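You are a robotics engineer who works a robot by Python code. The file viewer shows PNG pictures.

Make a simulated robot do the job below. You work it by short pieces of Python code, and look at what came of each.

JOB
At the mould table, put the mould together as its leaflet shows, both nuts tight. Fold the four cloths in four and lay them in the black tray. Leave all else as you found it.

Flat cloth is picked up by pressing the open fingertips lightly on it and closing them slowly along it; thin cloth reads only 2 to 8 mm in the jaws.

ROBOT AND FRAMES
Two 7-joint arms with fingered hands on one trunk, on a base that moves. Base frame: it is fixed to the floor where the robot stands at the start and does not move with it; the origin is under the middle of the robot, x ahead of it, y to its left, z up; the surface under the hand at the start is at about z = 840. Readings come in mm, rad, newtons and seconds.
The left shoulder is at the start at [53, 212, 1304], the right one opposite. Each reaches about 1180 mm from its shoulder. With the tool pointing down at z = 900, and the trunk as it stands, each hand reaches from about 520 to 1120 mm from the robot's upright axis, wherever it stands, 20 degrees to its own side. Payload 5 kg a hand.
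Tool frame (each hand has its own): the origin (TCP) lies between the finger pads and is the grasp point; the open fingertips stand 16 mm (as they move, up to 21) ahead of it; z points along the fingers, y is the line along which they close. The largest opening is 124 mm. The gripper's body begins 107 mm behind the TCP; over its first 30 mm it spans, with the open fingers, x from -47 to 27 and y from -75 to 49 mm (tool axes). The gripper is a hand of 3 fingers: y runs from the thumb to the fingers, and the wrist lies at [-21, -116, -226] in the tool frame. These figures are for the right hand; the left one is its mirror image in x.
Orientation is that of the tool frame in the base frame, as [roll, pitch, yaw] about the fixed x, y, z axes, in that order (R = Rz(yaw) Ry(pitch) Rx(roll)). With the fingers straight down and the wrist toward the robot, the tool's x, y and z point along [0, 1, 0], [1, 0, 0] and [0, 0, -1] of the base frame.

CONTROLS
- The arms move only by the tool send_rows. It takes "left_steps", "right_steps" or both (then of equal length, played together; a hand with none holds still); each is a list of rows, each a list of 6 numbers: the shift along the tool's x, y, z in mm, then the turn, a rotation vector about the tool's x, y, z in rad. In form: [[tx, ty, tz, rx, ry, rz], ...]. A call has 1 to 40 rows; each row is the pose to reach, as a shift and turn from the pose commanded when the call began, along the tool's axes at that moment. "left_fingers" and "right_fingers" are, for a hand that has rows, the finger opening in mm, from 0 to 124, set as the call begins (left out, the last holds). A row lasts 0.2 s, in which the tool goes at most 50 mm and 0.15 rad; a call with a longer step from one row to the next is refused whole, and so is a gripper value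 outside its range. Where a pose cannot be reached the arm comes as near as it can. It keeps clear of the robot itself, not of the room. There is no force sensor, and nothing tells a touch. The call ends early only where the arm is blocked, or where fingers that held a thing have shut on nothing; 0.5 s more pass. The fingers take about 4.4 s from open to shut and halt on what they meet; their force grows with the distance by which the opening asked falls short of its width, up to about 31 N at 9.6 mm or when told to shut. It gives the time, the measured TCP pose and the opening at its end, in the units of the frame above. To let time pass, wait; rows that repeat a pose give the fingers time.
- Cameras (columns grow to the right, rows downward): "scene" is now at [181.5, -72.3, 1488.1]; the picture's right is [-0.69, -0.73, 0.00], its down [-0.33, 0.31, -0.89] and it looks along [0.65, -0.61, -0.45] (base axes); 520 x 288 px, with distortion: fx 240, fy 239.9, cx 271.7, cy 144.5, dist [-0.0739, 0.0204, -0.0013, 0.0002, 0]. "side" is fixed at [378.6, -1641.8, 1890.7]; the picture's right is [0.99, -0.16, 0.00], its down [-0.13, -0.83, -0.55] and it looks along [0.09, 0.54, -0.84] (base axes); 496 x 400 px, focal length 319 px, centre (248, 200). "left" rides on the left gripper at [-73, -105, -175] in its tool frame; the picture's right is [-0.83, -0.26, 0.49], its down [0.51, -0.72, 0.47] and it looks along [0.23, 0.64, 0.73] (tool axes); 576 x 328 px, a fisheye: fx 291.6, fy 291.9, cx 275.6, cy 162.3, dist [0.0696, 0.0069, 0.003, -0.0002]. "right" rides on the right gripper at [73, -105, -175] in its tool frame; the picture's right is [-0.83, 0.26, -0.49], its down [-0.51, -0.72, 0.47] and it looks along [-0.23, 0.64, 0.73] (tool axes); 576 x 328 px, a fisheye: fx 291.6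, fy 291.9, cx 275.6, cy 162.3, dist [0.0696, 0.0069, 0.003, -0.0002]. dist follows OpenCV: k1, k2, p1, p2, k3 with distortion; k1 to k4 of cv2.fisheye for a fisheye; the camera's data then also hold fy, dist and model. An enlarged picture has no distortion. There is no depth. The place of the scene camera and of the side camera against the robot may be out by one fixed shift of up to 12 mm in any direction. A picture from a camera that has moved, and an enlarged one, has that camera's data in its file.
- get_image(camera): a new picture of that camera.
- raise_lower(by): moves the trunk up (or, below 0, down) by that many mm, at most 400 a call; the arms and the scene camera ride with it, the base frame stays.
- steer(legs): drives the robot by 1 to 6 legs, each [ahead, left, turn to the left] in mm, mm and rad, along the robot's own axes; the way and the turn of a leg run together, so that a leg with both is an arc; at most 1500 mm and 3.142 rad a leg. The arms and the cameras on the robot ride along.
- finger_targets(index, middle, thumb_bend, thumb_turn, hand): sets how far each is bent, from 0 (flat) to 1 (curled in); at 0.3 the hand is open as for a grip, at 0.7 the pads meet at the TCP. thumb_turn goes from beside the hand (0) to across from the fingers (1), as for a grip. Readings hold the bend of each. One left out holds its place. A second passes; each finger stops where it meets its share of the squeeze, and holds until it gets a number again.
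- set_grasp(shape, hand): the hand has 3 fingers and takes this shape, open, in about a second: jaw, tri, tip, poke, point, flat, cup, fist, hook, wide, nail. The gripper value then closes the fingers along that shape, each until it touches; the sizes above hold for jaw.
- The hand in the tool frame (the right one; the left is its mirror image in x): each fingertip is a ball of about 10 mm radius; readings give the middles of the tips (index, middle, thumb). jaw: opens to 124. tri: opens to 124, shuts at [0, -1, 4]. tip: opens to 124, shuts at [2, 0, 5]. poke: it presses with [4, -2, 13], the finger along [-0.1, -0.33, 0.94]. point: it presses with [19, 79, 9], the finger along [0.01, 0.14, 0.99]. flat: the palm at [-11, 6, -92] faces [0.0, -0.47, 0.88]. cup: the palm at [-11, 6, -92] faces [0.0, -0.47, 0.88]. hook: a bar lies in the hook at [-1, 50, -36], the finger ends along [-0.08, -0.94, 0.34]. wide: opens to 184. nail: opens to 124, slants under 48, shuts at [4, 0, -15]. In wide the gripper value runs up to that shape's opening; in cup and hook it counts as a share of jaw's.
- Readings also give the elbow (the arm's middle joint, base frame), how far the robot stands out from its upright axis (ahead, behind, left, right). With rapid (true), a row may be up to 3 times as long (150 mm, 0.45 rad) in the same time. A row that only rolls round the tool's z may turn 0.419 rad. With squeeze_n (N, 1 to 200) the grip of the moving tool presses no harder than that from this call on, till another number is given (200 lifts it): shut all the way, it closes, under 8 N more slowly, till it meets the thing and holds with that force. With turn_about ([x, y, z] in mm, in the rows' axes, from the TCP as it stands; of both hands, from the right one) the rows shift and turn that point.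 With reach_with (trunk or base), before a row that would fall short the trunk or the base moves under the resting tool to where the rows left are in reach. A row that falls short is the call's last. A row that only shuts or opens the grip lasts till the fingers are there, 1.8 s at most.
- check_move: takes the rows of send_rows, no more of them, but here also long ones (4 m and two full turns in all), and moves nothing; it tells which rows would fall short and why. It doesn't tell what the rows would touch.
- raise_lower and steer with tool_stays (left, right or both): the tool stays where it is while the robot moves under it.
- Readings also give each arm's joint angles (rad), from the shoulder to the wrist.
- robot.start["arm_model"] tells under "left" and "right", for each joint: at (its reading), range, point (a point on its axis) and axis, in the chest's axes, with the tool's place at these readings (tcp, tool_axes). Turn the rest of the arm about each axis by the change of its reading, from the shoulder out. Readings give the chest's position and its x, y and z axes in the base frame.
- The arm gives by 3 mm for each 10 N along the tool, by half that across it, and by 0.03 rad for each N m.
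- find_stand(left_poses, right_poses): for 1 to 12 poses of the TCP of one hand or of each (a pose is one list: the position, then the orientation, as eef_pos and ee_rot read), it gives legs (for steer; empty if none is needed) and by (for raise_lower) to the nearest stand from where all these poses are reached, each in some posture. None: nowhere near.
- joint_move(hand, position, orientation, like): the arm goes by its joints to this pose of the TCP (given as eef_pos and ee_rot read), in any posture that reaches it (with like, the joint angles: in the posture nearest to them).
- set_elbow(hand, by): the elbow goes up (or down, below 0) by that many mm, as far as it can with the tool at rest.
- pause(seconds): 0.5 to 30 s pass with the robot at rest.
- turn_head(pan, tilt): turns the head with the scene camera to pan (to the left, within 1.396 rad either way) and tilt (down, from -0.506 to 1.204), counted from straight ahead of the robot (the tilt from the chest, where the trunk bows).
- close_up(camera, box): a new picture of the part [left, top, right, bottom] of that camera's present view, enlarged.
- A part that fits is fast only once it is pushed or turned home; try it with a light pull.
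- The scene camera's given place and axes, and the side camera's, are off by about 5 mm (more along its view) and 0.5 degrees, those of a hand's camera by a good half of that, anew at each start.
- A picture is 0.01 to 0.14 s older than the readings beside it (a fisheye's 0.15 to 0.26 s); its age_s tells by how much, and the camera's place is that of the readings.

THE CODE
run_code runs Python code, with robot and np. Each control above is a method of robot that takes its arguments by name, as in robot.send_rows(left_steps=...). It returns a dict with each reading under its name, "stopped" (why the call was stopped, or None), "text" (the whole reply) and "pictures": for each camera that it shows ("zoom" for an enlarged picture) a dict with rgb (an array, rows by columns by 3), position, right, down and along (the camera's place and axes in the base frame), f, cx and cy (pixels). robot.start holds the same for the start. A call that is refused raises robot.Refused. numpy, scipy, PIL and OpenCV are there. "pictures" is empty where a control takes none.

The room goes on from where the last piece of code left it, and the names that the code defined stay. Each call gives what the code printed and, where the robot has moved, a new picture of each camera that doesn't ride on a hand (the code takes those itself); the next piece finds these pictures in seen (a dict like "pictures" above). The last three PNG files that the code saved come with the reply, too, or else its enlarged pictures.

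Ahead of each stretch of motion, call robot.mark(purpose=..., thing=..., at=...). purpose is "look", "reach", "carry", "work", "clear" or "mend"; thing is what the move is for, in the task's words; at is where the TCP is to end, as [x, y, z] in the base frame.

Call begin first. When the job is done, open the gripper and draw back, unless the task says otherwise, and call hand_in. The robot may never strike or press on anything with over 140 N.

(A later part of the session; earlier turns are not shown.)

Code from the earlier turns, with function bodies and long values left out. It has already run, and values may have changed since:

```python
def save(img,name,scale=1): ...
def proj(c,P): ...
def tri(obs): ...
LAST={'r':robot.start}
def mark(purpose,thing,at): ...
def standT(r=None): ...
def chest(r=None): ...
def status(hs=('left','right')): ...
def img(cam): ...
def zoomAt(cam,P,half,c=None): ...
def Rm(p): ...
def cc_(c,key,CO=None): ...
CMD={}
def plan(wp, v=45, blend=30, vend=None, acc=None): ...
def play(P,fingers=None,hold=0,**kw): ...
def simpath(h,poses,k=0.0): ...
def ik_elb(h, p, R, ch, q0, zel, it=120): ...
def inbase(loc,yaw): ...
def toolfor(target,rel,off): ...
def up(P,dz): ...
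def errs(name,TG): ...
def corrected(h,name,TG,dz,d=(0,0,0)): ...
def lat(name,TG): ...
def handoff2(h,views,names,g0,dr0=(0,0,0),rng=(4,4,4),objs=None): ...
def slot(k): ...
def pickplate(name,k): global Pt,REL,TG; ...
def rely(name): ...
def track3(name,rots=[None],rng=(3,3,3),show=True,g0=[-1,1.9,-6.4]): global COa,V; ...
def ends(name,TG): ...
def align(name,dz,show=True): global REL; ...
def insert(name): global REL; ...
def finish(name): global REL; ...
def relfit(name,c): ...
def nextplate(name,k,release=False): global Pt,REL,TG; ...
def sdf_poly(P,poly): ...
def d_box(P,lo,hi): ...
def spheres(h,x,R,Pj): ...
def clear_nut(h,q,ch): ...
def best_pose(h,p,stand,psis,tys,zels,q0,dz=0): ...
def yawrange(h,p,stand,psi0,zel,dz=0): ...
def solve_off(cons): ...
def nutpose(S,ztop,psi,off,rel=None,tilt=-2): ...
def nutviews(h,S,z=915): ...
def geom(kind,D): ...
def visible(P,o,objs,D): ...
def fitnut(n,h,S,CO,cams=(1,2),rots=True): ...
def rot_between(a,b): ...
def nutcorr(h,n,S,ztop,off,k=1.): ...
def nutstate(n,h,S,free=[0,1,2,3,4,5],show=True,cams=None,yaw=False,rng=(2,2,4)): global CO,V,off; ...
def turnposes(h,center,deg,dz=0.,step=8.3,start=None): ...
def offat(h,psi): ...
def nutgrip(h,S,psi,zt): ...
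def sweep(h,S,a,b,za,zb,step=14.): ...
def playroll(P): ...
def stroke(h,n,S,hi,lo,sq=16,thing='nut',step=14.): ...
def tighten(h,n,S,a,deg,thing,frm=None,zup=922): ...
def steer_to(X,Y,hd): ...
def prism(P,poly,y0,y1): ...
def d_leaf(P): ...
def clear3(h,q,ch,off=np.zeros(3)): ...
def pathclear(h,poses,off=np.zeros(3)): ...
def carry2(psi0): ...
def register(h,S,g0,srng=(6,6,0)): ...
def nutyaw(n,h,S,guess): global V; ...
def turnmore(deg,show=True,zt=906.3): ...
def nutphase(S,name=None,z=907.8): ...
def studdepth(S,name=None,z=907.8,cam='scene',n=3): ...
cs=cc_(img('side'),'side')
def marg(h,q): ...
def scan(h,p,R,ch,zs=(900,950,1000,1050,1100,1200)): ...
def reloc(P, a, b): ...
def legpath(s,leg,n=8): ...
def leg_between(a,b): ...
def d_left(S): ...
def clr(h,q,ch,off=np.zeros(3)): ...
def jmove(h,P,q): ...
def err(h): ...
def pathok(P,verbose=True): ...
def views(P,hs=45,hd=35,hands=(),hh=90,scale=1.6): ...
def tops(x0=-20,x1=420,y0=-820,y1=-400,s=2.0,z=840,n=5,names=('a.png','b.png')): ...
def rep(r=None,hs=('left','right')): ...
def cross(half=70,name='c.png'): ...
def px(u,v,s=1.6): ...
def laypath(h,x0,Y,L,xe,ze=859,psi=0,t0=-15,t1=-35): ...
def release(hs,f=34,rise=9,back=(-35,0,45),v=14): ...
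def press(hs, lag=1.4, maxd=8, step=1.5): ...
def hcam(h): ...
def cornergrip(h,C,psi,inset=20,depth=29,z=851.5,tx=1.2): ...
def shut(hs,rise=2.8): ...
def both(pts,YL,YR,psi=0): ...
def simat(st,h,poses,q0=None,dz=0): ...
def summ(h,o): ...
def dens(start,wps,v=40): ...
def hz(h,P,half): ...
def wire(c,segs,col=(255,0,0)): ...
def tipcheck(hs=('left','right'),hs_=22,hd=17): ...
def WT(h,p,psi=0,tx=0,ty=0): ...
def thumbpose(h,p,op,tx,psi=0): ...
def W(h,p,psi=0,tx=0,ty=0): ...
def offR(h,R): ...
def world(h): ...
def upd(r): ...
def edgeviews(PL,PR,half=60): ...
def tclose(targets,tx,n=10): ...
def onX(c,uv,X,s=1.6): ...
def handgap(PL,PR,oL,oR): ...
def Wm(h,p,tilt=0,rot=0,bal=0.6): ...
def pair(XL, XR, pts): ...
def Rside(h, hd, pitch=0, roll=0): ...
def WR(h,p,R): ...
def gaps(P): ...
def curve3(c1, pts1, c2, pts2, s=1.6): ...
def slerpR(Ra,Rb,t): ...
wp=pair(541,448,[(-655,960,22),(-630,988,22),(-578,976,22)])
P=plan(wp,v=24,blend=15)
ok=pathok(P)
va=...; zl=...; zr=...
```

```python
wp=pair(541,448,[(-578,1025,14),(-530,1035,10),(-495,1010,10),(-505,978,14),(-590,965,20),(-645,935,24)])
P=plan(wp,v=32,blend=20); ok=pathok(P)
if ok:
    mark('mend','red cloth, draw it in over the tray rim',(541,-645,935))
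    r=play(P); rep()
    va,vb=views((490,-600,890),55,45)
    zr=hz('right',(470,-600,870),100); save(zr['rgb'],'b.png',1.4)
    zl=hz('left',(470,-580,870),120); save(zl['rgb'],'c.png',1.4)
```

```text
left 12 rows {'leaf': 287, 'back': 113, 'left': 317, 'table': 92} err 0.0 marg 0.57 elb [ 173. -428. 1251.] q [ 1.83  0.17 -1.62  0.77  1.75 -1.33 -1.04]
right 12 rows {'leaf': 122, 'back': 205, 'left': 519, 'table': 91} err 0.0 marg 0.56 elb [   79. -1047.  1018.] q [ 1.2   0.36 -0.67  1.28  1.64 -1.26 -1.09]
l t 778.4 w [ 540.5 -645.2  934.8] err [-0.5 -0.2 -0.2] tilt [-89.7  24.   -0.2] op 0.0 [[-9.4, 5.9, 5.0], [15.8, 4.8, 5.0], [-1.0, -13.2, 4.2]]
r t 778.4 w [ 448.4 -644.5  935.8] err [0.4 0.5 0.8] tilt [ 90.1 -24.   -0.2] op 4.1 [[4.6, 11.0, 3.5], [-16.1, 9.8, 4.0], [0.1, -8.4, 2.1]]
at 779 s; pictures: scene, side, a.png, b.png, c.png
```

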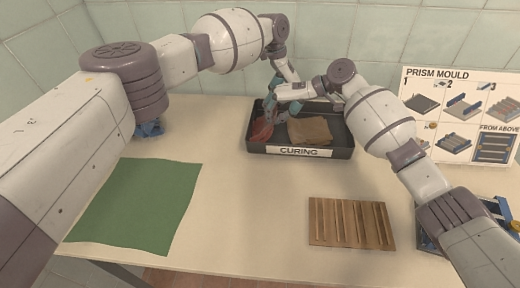

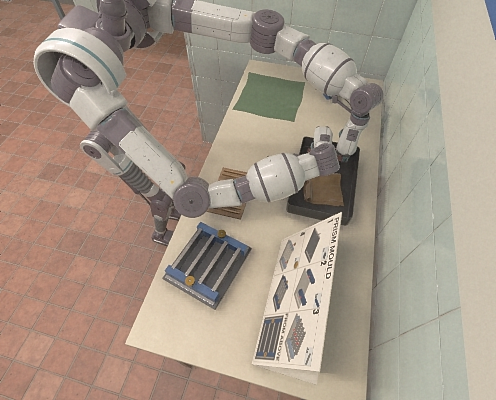

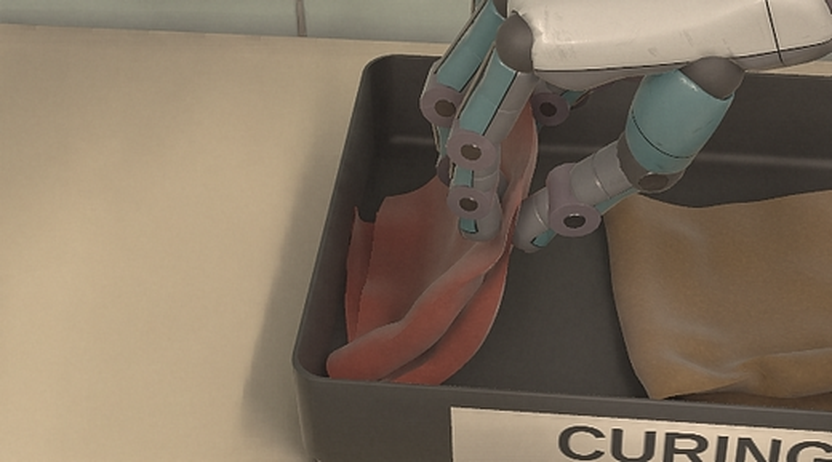

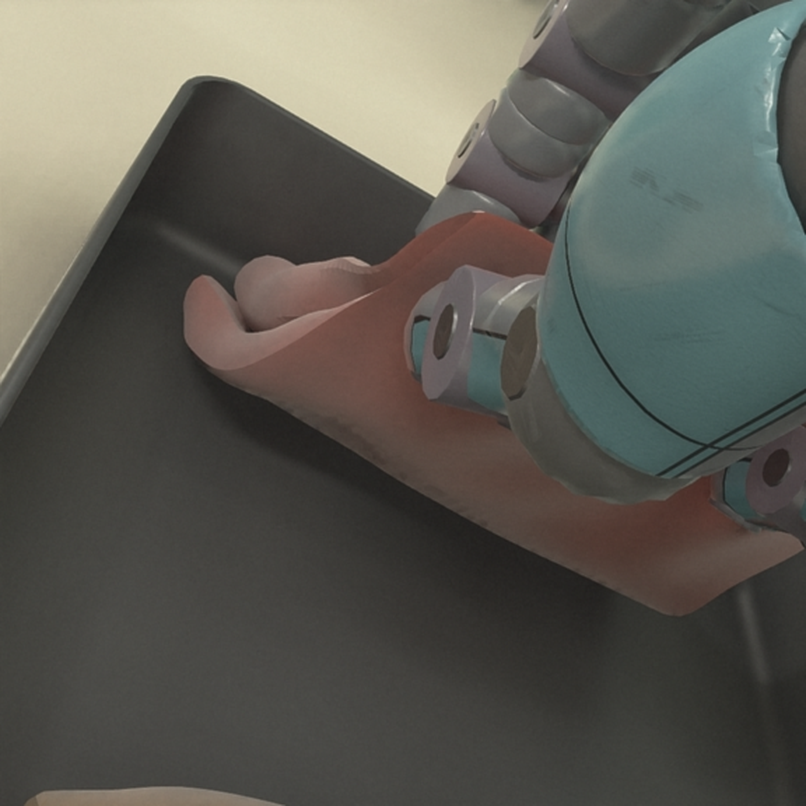

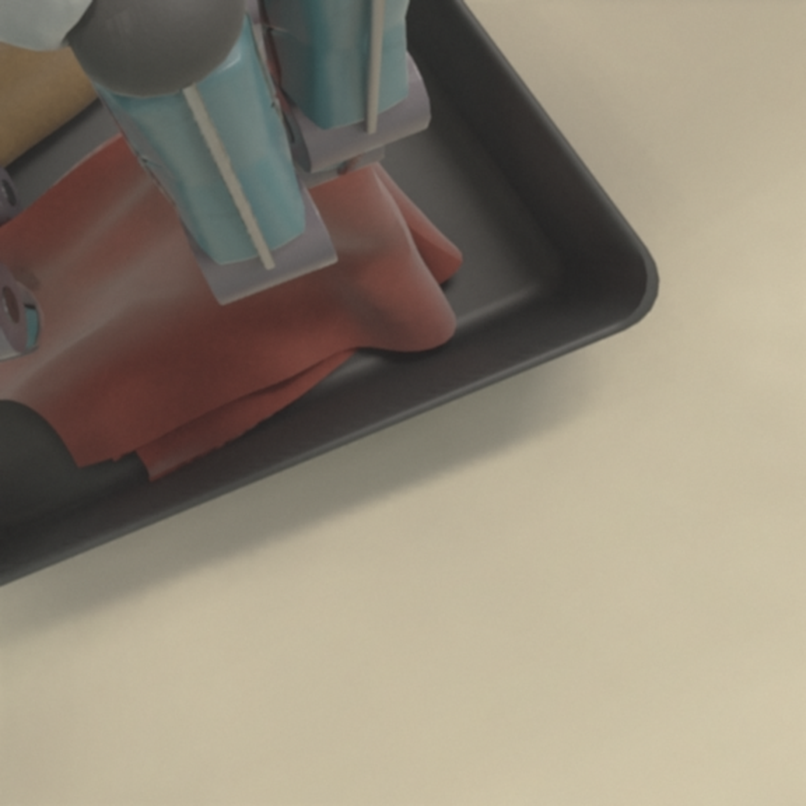

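```python
wp=pair(541,448,[(-675,908,28),(-694,877,33)])
P=plan(wp,v=20,blend=15); ok=pathok(P)
if ok:
    mark('carry','red cloth into the black tray',(541,-694,877))
    r=play(P); rep()
    va,vb=views((490,-630,870),50,45)
    zr=hz('right',(470,-660,860),110); save(zr['rgb'],'b.png',1.4)
    zl=hz('left',(480,-610,855),130); save(zl['rgb'],'c.png',1.4)
```

```text
left 6 rows {'leaf': 235, 'back': 113, 'left': 452, 'table': 24} err 0.0 marg 0.36 elb [ 172. -531. 1223.] q [ 1.77 -0.05 -1.69  0.52  1.65 -1.34 -1.05]
right 6 rows {'leaf': 50, 'back': 206, 'left': 680, 'table': 25} err 0.0 marg 0.73 elb [   47. -1057.   985.] q [ 1.09  0.37 -0.56  1.16  1.79 -1.28 -1.34]
l t 780.3 w [ 540.3 -695.   876.8] err [-0.7 -1.  -0.2] tilt [-89.9  33.1  -0.1] op 0.0 [[-9.6, 5.1, 6.3], [16.0, 3.6, 3.7], [-0.8, -14.4, 3.4]]
r t 780.3 w [ 448.2 -694.4  876.8] err [ 0.2 -0.4 -0.2] tilt [ 90.  -33.2   0.1] op 4.1 [[4.6, 11.0, 3.5], [-16.1, 9.8, 4.0], [0.1, -8.4, 2.1]]
at 781 s; pictures: scene, side, a.png, b.png, c.png
```

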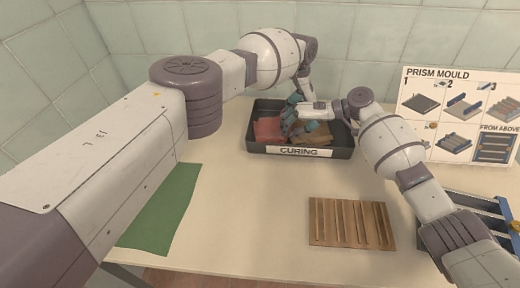

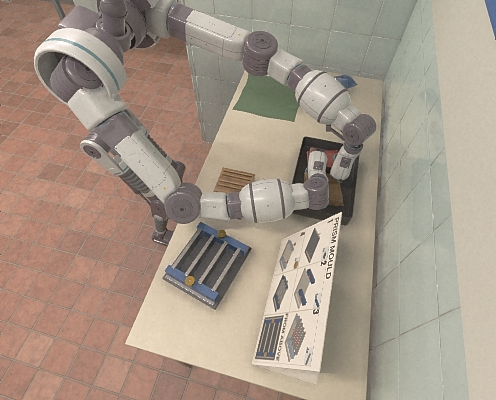

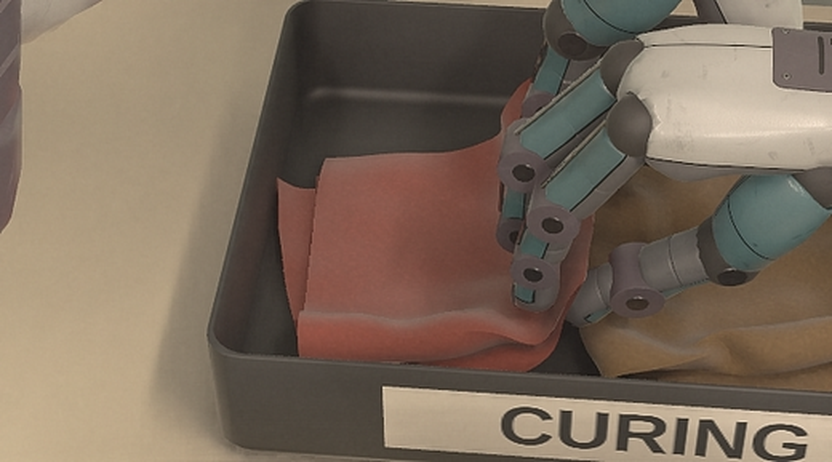

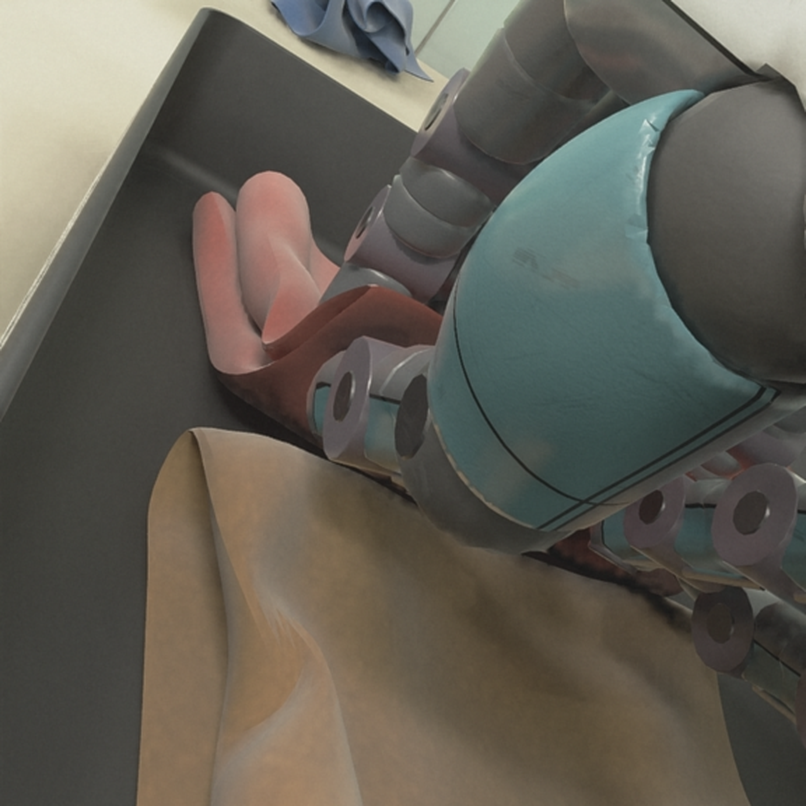

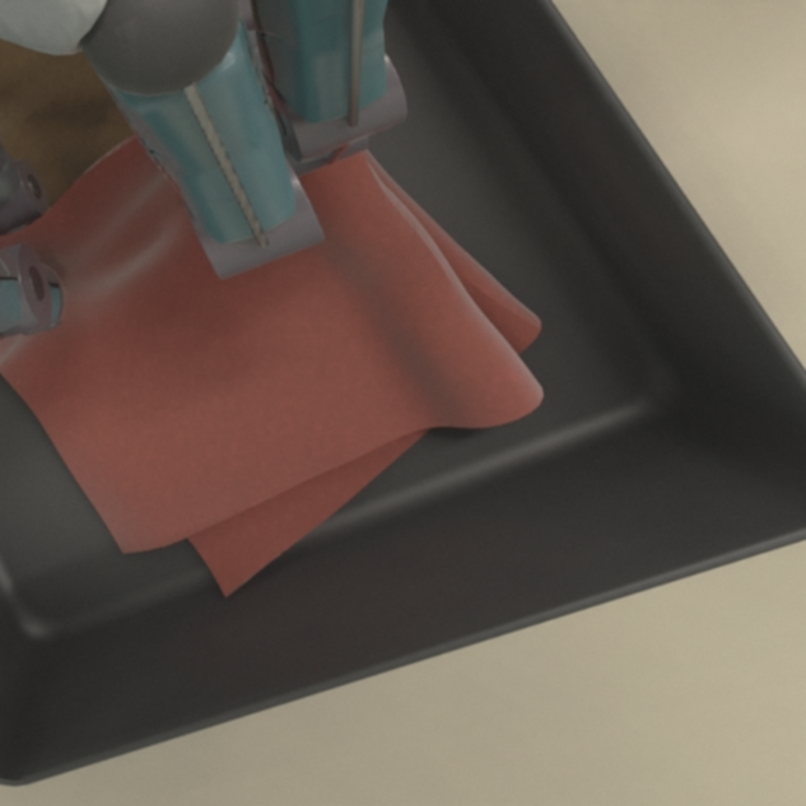

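```python
mark('clear','red cloth',(541,-745,960))
P=plan(pair(541,448,[(-700,881,34),(-705,889,34)]),v=4,blend=5)
r=play(P,{'left':32,'right':32}); rep()
P=plan(pair(541,448,[(-733,897,30),(-748,930,20),(-740,985,8)]),v=24,blend=20); ok=pathok(P)
if ok:
    r=play(P); rep()
    va,vb=views((490,-700,860),62,50)
    zl=hz('left',(500,-640,855),110); save(zl['rgb'],'c.png',1.4)
```

```text
l t 782.2 w [ 540.9 -705.   889. ] err [-0.1  0.   0. ] tilt [-89.9  34.1  -0.1] op 32.2 [[-8.8, 25.1, 5.7], [15.7, 25.6, 4.9], [-0.2, -26.6, 3.4]]
r t 782.2 w [ 448.3 -705.4  889.5] err [ 0.3 -0.4  0.5] tilt [ 90.1 -34.1   0.1] op 30.9 [[7.8, 25.5, 4.9], [-14.5, 25.7, 4.8], [-0.4, -26.8, 3.8]]
left 9 rows {'leaf': 193, 'back': 113, 'left': 460, 'table': 39} err 0.0 marg 0.32 elb [ 175. -444. 1248.] q [ 1.81  0.14 -1.46  0.77  1.85 -1.28 -1.05]
right 9 rows {'leaf': 26, 'back': 205, 'left': 752, 'table': 40} err 0.0 marg 0.58 elb [   96. -1103.  1076.] q [ 1.33  0.49 -0.74  1.37  1.55 -1.43 -0.93]
l t 784.4 w [ 540.8 -739.7  984.9] err [-0.2  0.3 -0.1] tilt [-90.2   8.3   0. ] op 32.2 [[-8.8, 25.1, 5.7], [15.7, 25.6, 4.9], [-0.2, -26.6, 3.4]]
r t 784.4 w [ 448.6 -740.4  984.7] err [ 0.6 -0.4 -0.4] tilt [89.7 -8.2 -0.1] op 30.9 [[7.8, 25.5, 4.9], [-14.5, 25.7, 4.8], [-0.4, -26.8, 3.8]]
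at 784 s; pictures: scene, side, a.png, b.png, c.png
```

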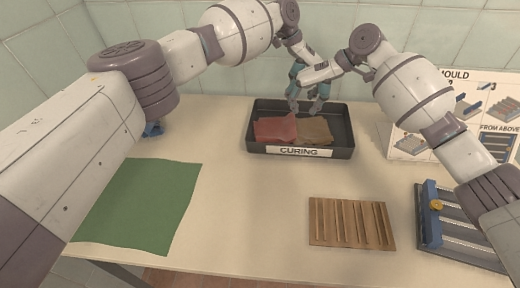

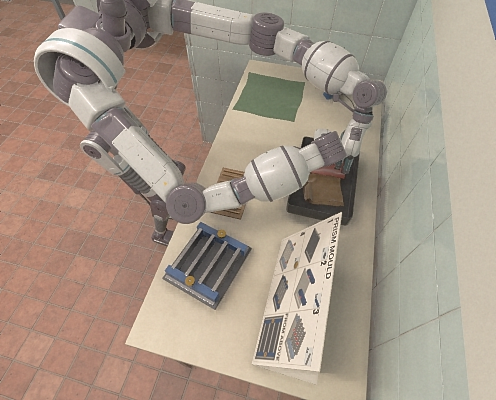

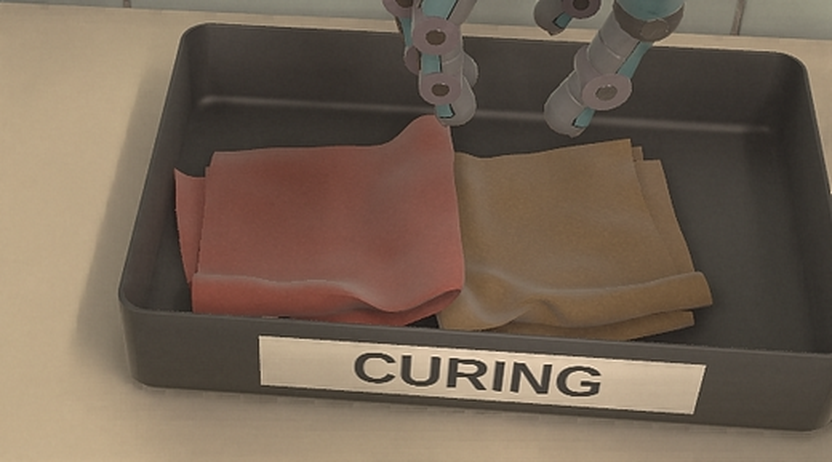

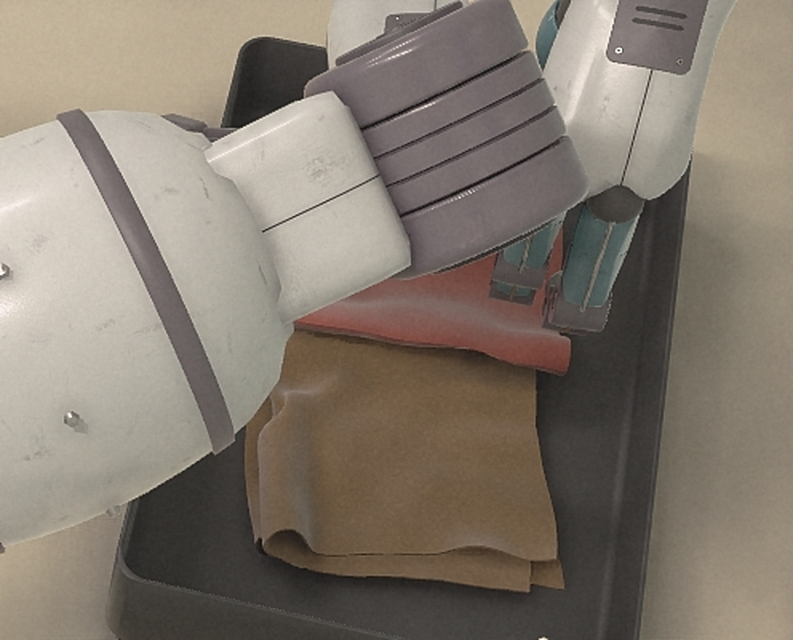

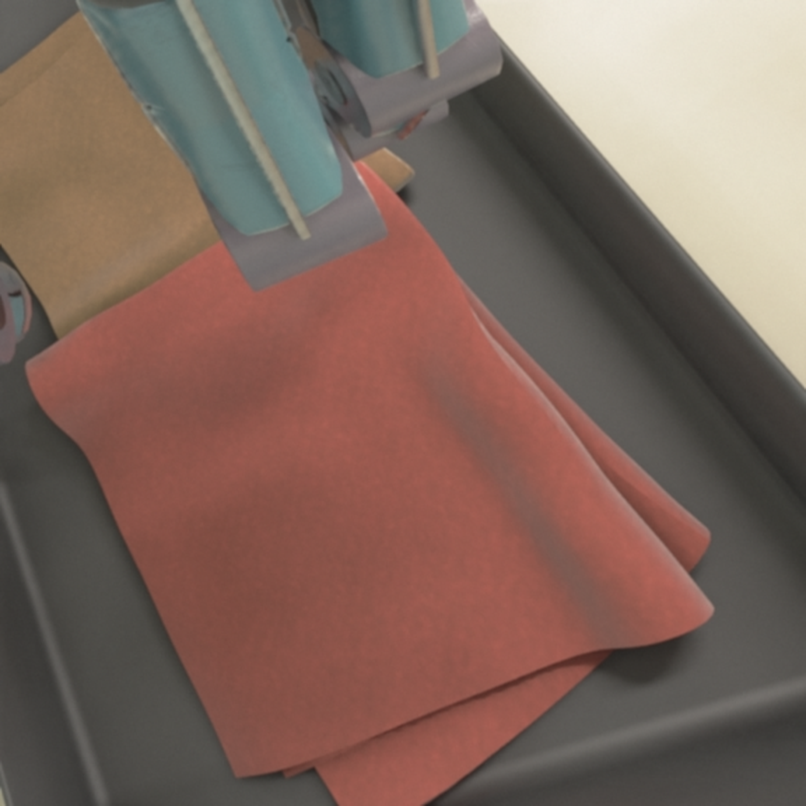

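```python
Bc=np.array([490,-120,860.])
b=zoomAt('side',Bc,24,cs); save(b['rgb'],'b.png',1.6); vb=cc_(b,'side')
zr=hz('right',Bc,42); save(zr['rgb'],'a.png',1.6)
save(img('right')['rgb'],'c.png',1.6)
```

```text
at 784 s; pictures: b.png, a.png, c.png
```

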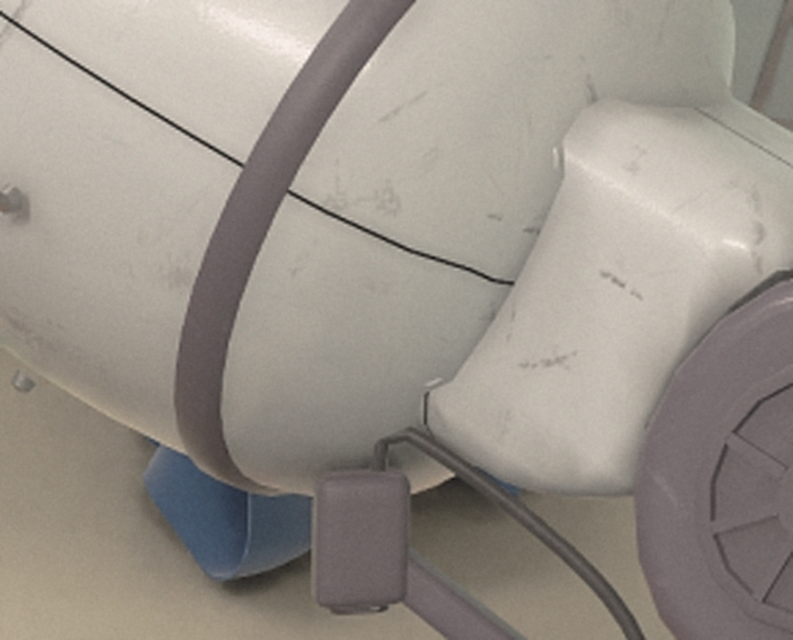

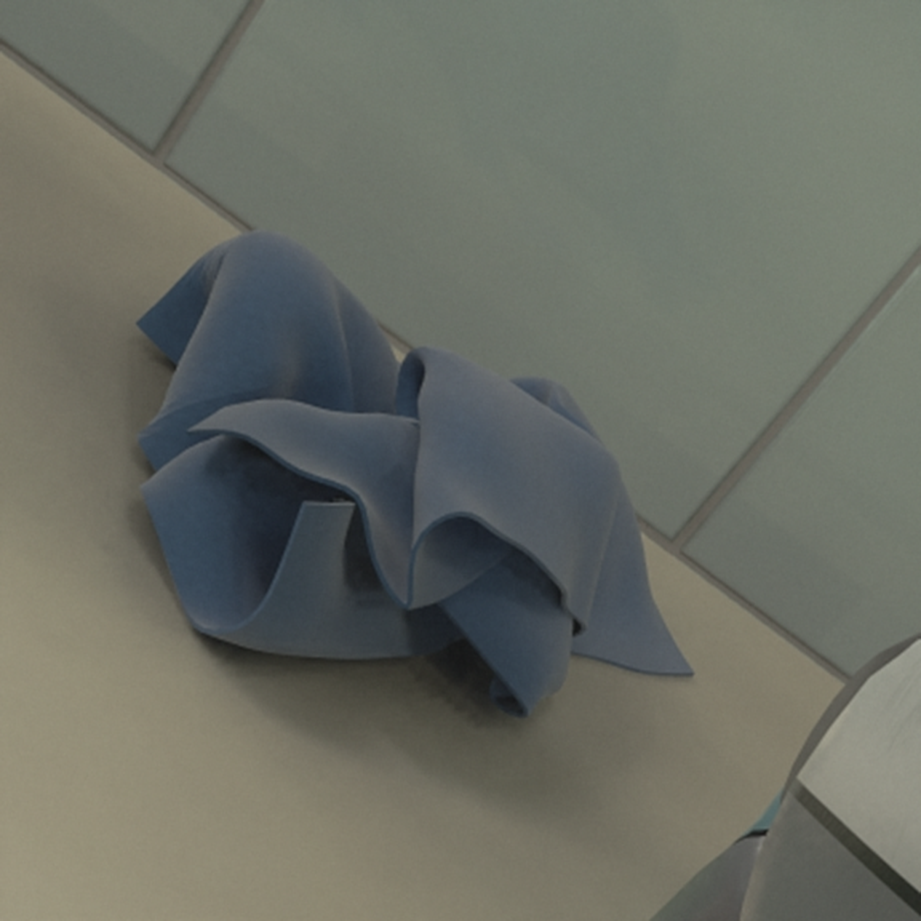

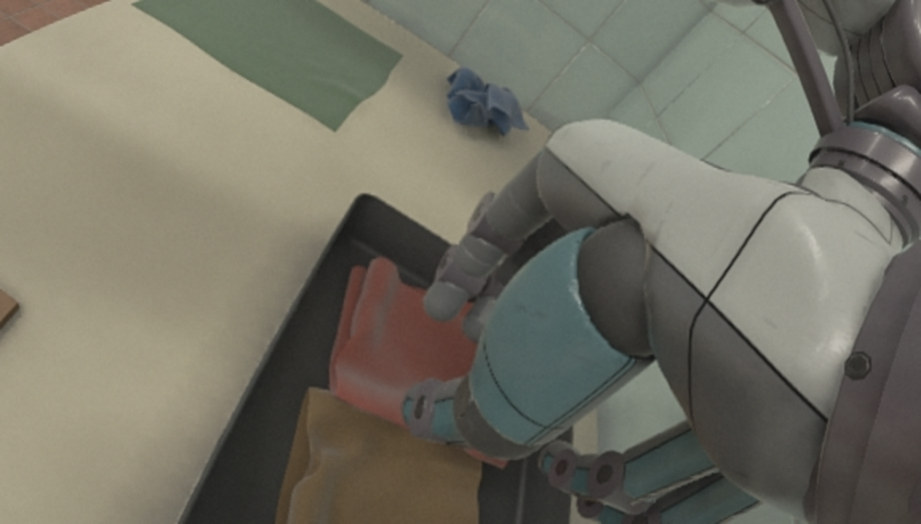

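```python
zr0=zr
wp={'left':[W('left',(535,-600,1010),-80,-8),W('left',(470,-400,1010),-35,-20),W('left',(400,-230,985),5,-30)],
    'right':[WR('right',(415,-770,1015),Rside('right',87,75)),WR('right',(370,-790,1045),Rside('right',82,55)),WR('right',(350,-790,1065),Rside('right',78,40))]}
P=plan(wp,v=48); ok=pathok(P); g=gaps(P); print(ok,g)
o=simpath('left',P['left']); print([oo[0][4:].round(2).tolist() for oo in o[::3]]); print([oo[2][3].round().tolist() for oo in o[::3]])
```

```text
left 24 rows {'leaf': 216, 'back': 113, 'left': 46, 'table': 133} err 0.0 marg 0.55 elb [-198.  -30. 1220.] q [ 1.22  1.33 -1.15  1.94  0.17 -0.65  1.35]
right 24 rows {'leaf': 117, 'back': 213, 'left': 755, 'table': 87} err 0.0 marg 0.34 elb [  -92. -1202.   969.] q [ 0.77  0.69 -0.32  2.17  0.77 -1.14  1.28]
True [13, 18, 16, 18, 25, 24, 28, 39, 54, 71, 91, 113, 146, 187, 230, 257, 257, 257, 257, 257, 257, 257, 257, 257]
[[1.86, -1.27, -1.05], [1.88, -1.23, -1.03], [1.91, -1.2, -1.03], [1.95, -1.17, -1.04], [1.96, -1.07, -0.96], [1.8, -0.71, -0.56], [1.27, -0.43, 0.17], [0.38, -0.54, 1.1]]
[[174.0, -437.0, 1247.0], [166.0, -389.0, 1240.0], [152.0, -345.0, 1232.0], [137.0, -307.0, 1224.0], [103.0, -246.0, 1213.0], [4.0, -131.0, 1215.0], [-92.0, -64.0, 1238.0], [-175.0, -35.0, 1221.0]]
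at 784 s; pictures: scene, side
```

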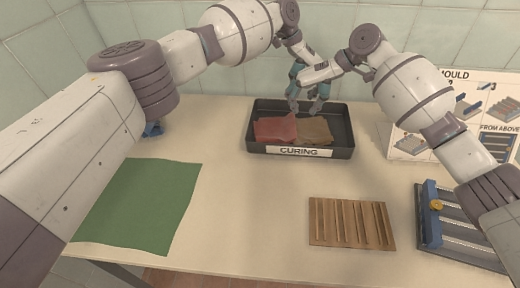

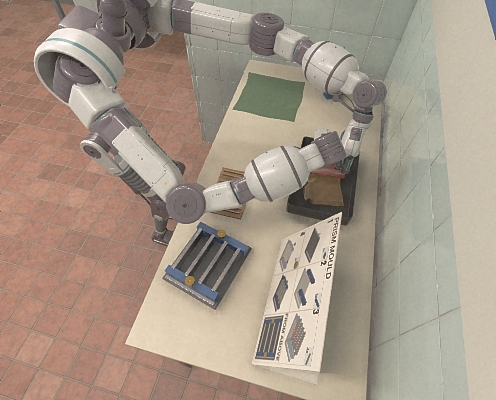

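```python
q=np.array(LAST['r']['left_joint angles']); p,R=CMD['left']; s0=standT()
ext=dens(P['left'][-1],[W('left',(455,-165,900),10,-25),W('left',(455,-300,1150),0,-35),W('left',(445,-590,1265),-5,-45)])
for ze in (1200,1160,1130,1110):
    q,e,Pj=ik_elb('left',p,R,chest(),q,ze); print(ze,q.round(2),round(e,1),Pj[3].round())
    o=simat(s0,'left',P['left']+ext,q); summ('left',o[:len(P['left'])]); summ('left',o); print('   q6',[round(oo[0][5],2) for oo in o[::3]])
```

```text
1200 [ 1.68  0.1  -1.1   0.77  1.51 -1.42 -1.04] 0.0 [ 168. -459. 1200.]
  left err 0.0 marg 0.52 joint 2 row 0 / 24 {'leaf': 216, 'back': 113, 'left': 77, 'table': 133} elb [-223.  -61. 1115.] q [ 0.66  1.15 -0.42  1.94  0.33 -0.71  0.93]
  left err 0.0 marg 0.38 joint 4 row 42 / 44 {'leaf': 216, 'back': 113, 'left': 77, 'table': 64} elb [  39. -235. 1085.] q [ 1.3   0.59 -0.69  2.13  0.17 -1.29  0.82]
   q6 [np.float64(-1.42), np.float64(-1.4), np.float64(-1.37), np.float64(-1.35), np.float64(-1.27), np.float64(-0.97), np.float64(-0.69), np.float64(-0.64), np.float64(-0.7), np.float64(-0.66), np.float64(-0.75), np.float64(-0.84), np.float64(-0.98), np.float64(-1.15), np.float64(-1.27)]
1160 [ 1.58  0.02 -0.74  0.77  1.16 -1.56 -1.07] 0.0 [ 159. -491. 1160.]
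  left err 0.0 marg 0.44 joint 2 row 0 / 24 {'leaf': 216, 'back': 113, 'left': 211, 'table': 87} elb [-206. -219.  923.] q [ 0.53  0.6   0.13  1.94  0.47 -0.96  0.18]
  left err 0.0 marg 0.38 joint 4 row 42 / 44 {'leaf': 216, 'back': 113, 'left': 202, 'table': 57} elb [  32. -378.  978.] q [ 1.09  0.25 -0.34  2.13  0.07 -1.34  0.38]
   q6 [np.float64(-1.56), np.float64(-1.56), np.float64(-1.55), np.float64(-1.54), np.float64(-1.49), np.float64(-1.29), np.float64(-1.09), np.float64(-0.97), np.float64(-0.95), np.float64(-0.88), np.float64(-0.99), np.float64(-1.1), np.float64(-1.2), np.float64(-1.28), np.float64(-1.33)]
1130 [ 1.49 -0.15 -0.25  0.77  0.66 -1.72 -1.2 ] 0.0 [ 144. -555. 1130.]
  left err 0.0 marg 0.22 joint 6 row 11 / 24 {'leaf': 216, 'back': 113, 'left': 245, 'table': -4} elb [ -93. -459.  872.] q [ 0.74  0.02  0.55  1.94  0.37 -1.24 -0.49]
  left err 0.0 marg 0.08 joint 2 row 43 / 44 {'leaf': 216, 'back': 113, 'left': 202, 'table': -16} elb [   7. -632.  960.] q [ 1.   -0.32  0.03  2.13 -0.08 -1.34 -0.25]
   q6 [np.float64(-1.73), np.float64(-1.75), np.float64(-1.77), np.float64(-1.78), np.float64(-1.78), np.float64(-1.68), np.float64(-1.53), np.float64(-1.33), np.float64(-1.22), np.float64(-1.1), np.float64(-1.23), np.float64(-1.35), np.float64(-1.4), np.float64(-1.39), np.float64(-1.35)]
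1110 [ 1.48 -0.21 -0.1   0.77  0.51 -1.76 -1.25] 0.0 [ 140. -577. 1128.]
  left err 0.0 marg 0.16 joint 6 row 11 / 24 {'leaf': 216, 'back': 113, 'left': 245, 'table': -18} elb [ -57. -512.  890.] q [ 0.83 -0.1   0.67  1.94  0.32 -1.29 -0.65]
  left err 0.1 marg 0.01 joint 2 row 41 / 44 {'leaf': 216, 'back': 113, 'left': 202, 'table': -18} elb [   2. -664.  971.] q [ 1.   -0.39  0.08  2.13 -0.1  -1.33 -0.33]
   q6 [np.float64(-1.77), np.float64(-1.8), np.float64(-1.82), np.float64(-1.84), np.float64(-1.84), np.float64(-1.76), np.float64(-1.62), np.float64(-1.39), np.float64(-1.27), np.float64(-1.14), np.float64(-1.27), np.float64(-1.4), np.float64(-1.43), np.float64(-1.4), np.float64(-1.34)]
at 784 s; pictures: none, as the robot has not moved
```

```python
mark('reach','blue cloth',(400,-230,985))
r=upd(robot.set_elbow(hand='left',by=-72)); print(r['stopped']); status(['left'])
P=plan(wp,v=48); ok=pathok(P); g=gaps(P); print(ok,g[:8])
if ok and min(g)>8:
    r=play(P,{'left':40,'right':40}); rep(); status(['left'])
    va,vb=views(Bc,30,24)
    zl=hz('left',Bc,75); save(zl['rgb'],'c.png',1.6)
```

```text
None
t 785.9 stand [-347.51 -709.3     2.17] chest [-309.54 -703.85 1310.3 ]
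left [ 541.15 -741.83  992.5 ] [-90.18   8.23   0.  ] open 32.2 jaw q [ 1.63  0.06 -0.94  0.76  1.35 -1.49 -1.05] elb [ 165. -472. 1181.]
left 24 rows {'leaf': 216, 'back': 113, 'left': 120, 'table': 133} err 0.0 marg 0.48 elb [-226. -115. 1015.] q [ 0.54  0.9  -0.12  1.94  0.42 -0.82  0.57]
right 24 rows {'leaf': 117, 'back': 213, 'left': 755, 'table': 87} err 0.0 marg 0.34 elb [  -93. -1202.   969.] q [ 0.76  0.69 -0.32  2.17  0.77 -1.14  1.28]
True [13, 18, 16, 18, 25, 24, 28, 39]
l t 791.4 w [ 399.8 -229.5  985. ] err [-0.2  0.5  0. ] tilt [  5.  -30.1   0. ] op 39.6 [[-9.4, 28.7, 5.5], [17.0, 29.7, 4.9], [0.3, -30.9, 4.0]]
r t 791.4 w [ 350.2 -790.1 1064.8] err [ 0.2 -0.1 -0.2] tilt [-12.2   0.   49.9] op 37.4 [[9.1, 30.5, 4.5], [-15.0, 29.6, 4.2], [0.1, -31.3, 3.9]]
t 791.4 stand [-347.51 -709.3     2.17] chest [-309.37 -703.99 1310.6 ]
left [ 400.36 -231.49  990.3 ] [  5.05 -30.11   0.  ] open 39.6 jaw q [ 0.53  0.86 -0.08  1.94  0.43 -0.84  0.52] elb [-226. -126. 1001.]
at 791 s; pictures: scene, side, a.png, b.png, c.png
```

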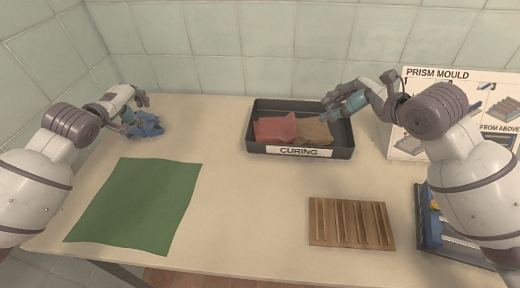

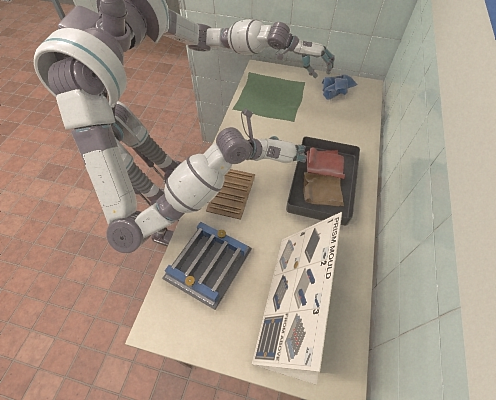

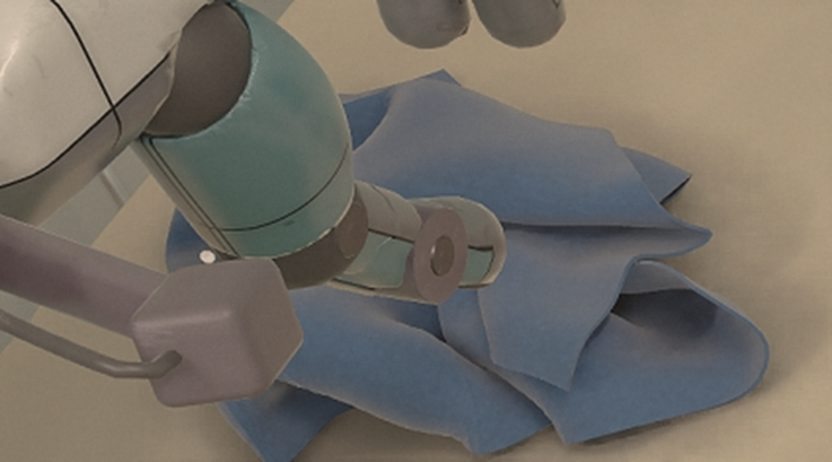

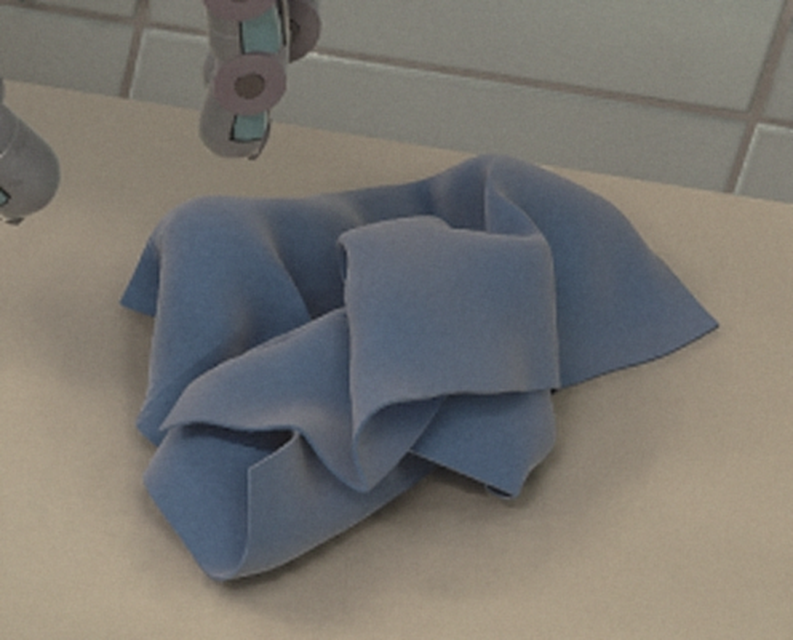

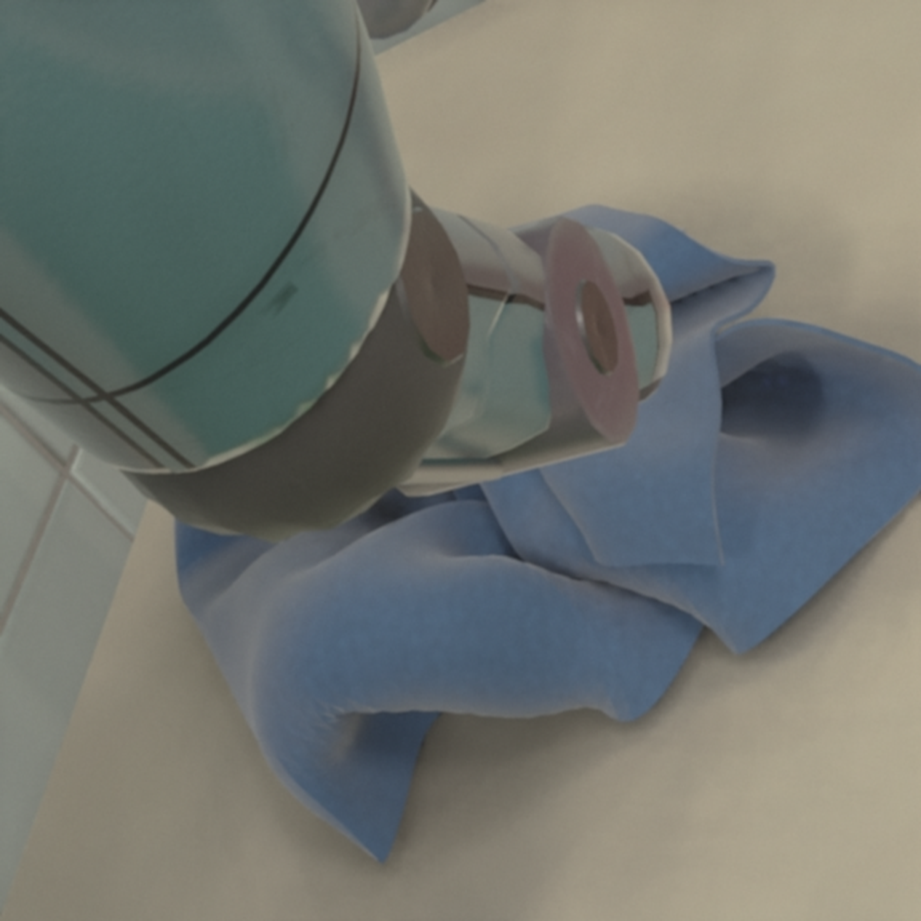

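```python
for nm,obs in [('P1',[(vb,(162,428)),(va,(569,390)),(zl,(722,565)),(zr0,(190,430))]),
               ('P1 sides',[(vb,(162,428)),(va,(569,390))]),
               ('P1 side fold',[(va,(492,364)),(zl,(600,562))]),
               ('P2',[(vb,(250,466)),(zr0,(305,502))]),
               ('P2 top fold',[(vb,(298,434)),(zr0,(354,503))]),
               ('P2 bottom',[(vb,(225,578)),(zr0,(207,634))]),
               ('below P1 pt',[(vb,(146,483)),(va,(567,443)),(zl,(738,653)),(zr0,(141,487))]),
               ('edge dip',[(vb,(360,490)),(va,(711,233)),(zl,(774,265)),(zr0,(408,608))]),
               ('far left corner',[(vb,(120,301)),(zl,(383,862)),(zr0,(137,322))]),
               ('flat corner',[(vb,(719,325)),(va,(443,69)),(zr0,(693,674))])]:
    P_,e=tri([(c,px(*uv)) for c,uv in obs]); print(nm,P_.round(1),e.round(1))
E=curve3(va,[(580,350),(610,310),(630,265)],vb,[(162,428),(200,421),(250,429),(298,428),(325,460),(360,490)])
P2=tri([(vb,px(250,466)),(zr0,px(305,502))])[0]; print((proj(va,P2)+.5)*1.6,(proj(zl,P2)+.5)*1.6)
```

```text
P1 [ 427.4 -191.6  862.3] [0.2 2.7 4.  3.2]
P1 sides [ 427.3 -194.8  863.7] [0.8 0.8]
P1 side fold [ 470.7 -137.8  829.4] [1.5 1.5]
P2 [ 454.1 -213.   870.8] [0.7 0.7]
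P2 top fold [ 466.  -191.8  868.6] [0.8 0.8]
P2 bottom [ 454.4 -213.9  831.3] [1.5 1.5]
below P1 pt [ 426.9 -183.   839.6] [3.2 2.3 5.5 3.6]
edge dip [ 488.9 -208.4  866.3] [1.5 2.2 4.9 3.5]
far left corner [ 407.6 -103.5  840.9] [1.2 4.5 3.4]
flat corner [588.2 -67.7 838.3] [1.4 1.9 3.1]
(580, 350) [ 435.8 -197.2  870.2] [0. 0.]
(610, 310) [ 447.  -202.8  875.4] [0. 0.]
(630, 265) [ 468.5 -197.9  872.6] [0. 0.]
[662.56 307.53] [816.21 384.82]
at 791 s; pictures: none, as the robot has not moved
```

```python
print('crest',tri([(vb,px(215,200)),(zr0,px(255,232))]), 'valley',tri([(vb,px(308,322)),(zr0,px(345,410))]), 'foot',tri([(vb,px(137,428)),(zl,px(632,720)),(va,px(485,453))]))
G=np.array([441,-137,862.])
wp={'left':[W('left',(432,-150,935),3,-18),W('left',G+[0,0,35],0,-12),W('left',G,0,-10)]}
P=plan(wp,v=32,blend=15); ok=pathok(P)
if ok:
    mark('reach','blue cloth, hump near a corner',G)
    r=play(P,{'left':52}); rep(hs=['left'])
    va,vb=views(G,30,24)
```

```text
crest (array([423.84, -82.82, 866.19]), array([5.22, 5.22])) valley (array([ 461.52, -124.17,  858.65]), array([2.75, 2.75])) foot (array([ 422.38, -159.97,  840.07]), array([2.88, 4.77, 2.85]))
left 8 rows {'leaf': 738, 'back': 232, 'left': 116, 'table': 31} err 0.0 marg 0.6 elb [-154. -112. 1048.] q [ 0.81  0.92 -0.35  1.46  0.9  -0.85  0.1 ]
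l t 793.4 w [ 440.9 -137.   862.5] err [-0.1  0.   0.5] tilt [ -0.  -10.1  -0.1] op 50.8 [[-9.0, 36.2, 5.3], [16.2, 36.4, 4.9], [0.2, -37.7, 2.7]]
at 793 s; pictures: scene, side, a.png, b.png
```

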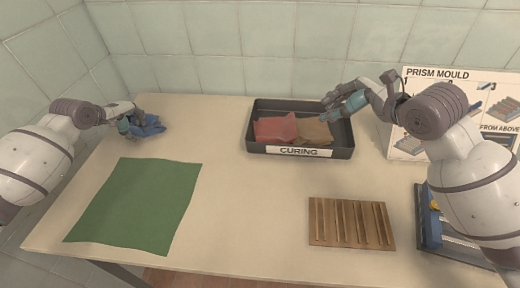

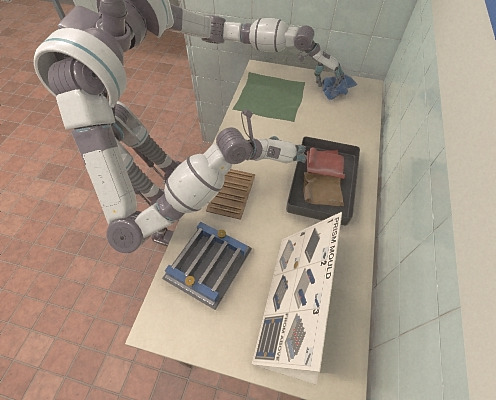

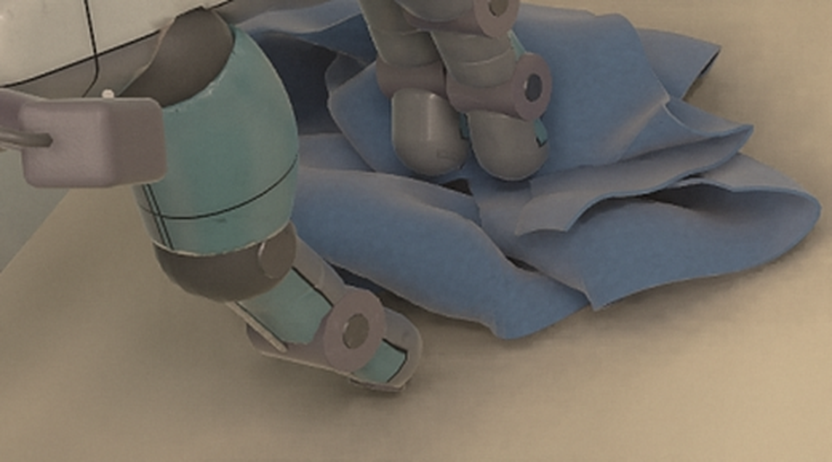

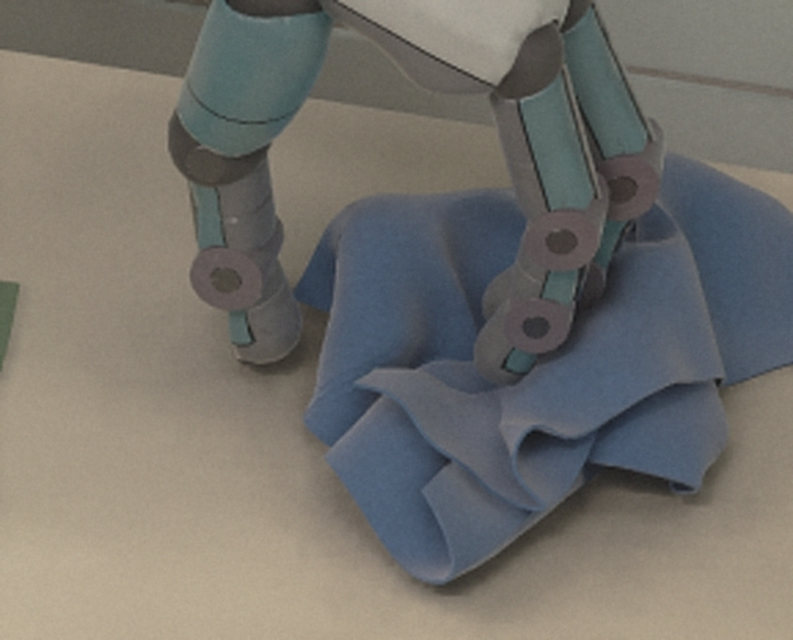

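```python
G=np.array([431,-106,860.])
wp={'left':[W('left',(438,-132,884),0,-10),W('left',(431,-108,886),0,-10),W('left',G,0,-8)]}
P=plan(wp,v=18,blend=10); ok=pathok(P)
if ok:
    mark('reach','blue cloth, hump near a corner',G)
    r=play(P); rep(hs=['left'])
    va,vb=views(G,30,24)
```

```text
left 6 rows {'leaf': 810, 'back': 232, 'left': 100, 'table': 29} err 0.0 marg 1.04 elb [-157. -107. 1055.] q [ 0.81  0.94 -0.33  1.41  0.96 -0.87  0.03]
l t 795.1 w [ 431.1 -106.2  860.5] err [ 0.1 -0.2  0.4] tilt [-0.  -8.2 -0.2] op 50.8 [[-9.0, 36.2, 5.3], [16.2, 36.4, 4.9], [0.2, -37.7, 2.7]]
at 795 s; pictures: scene, side, a.png, b.png
```

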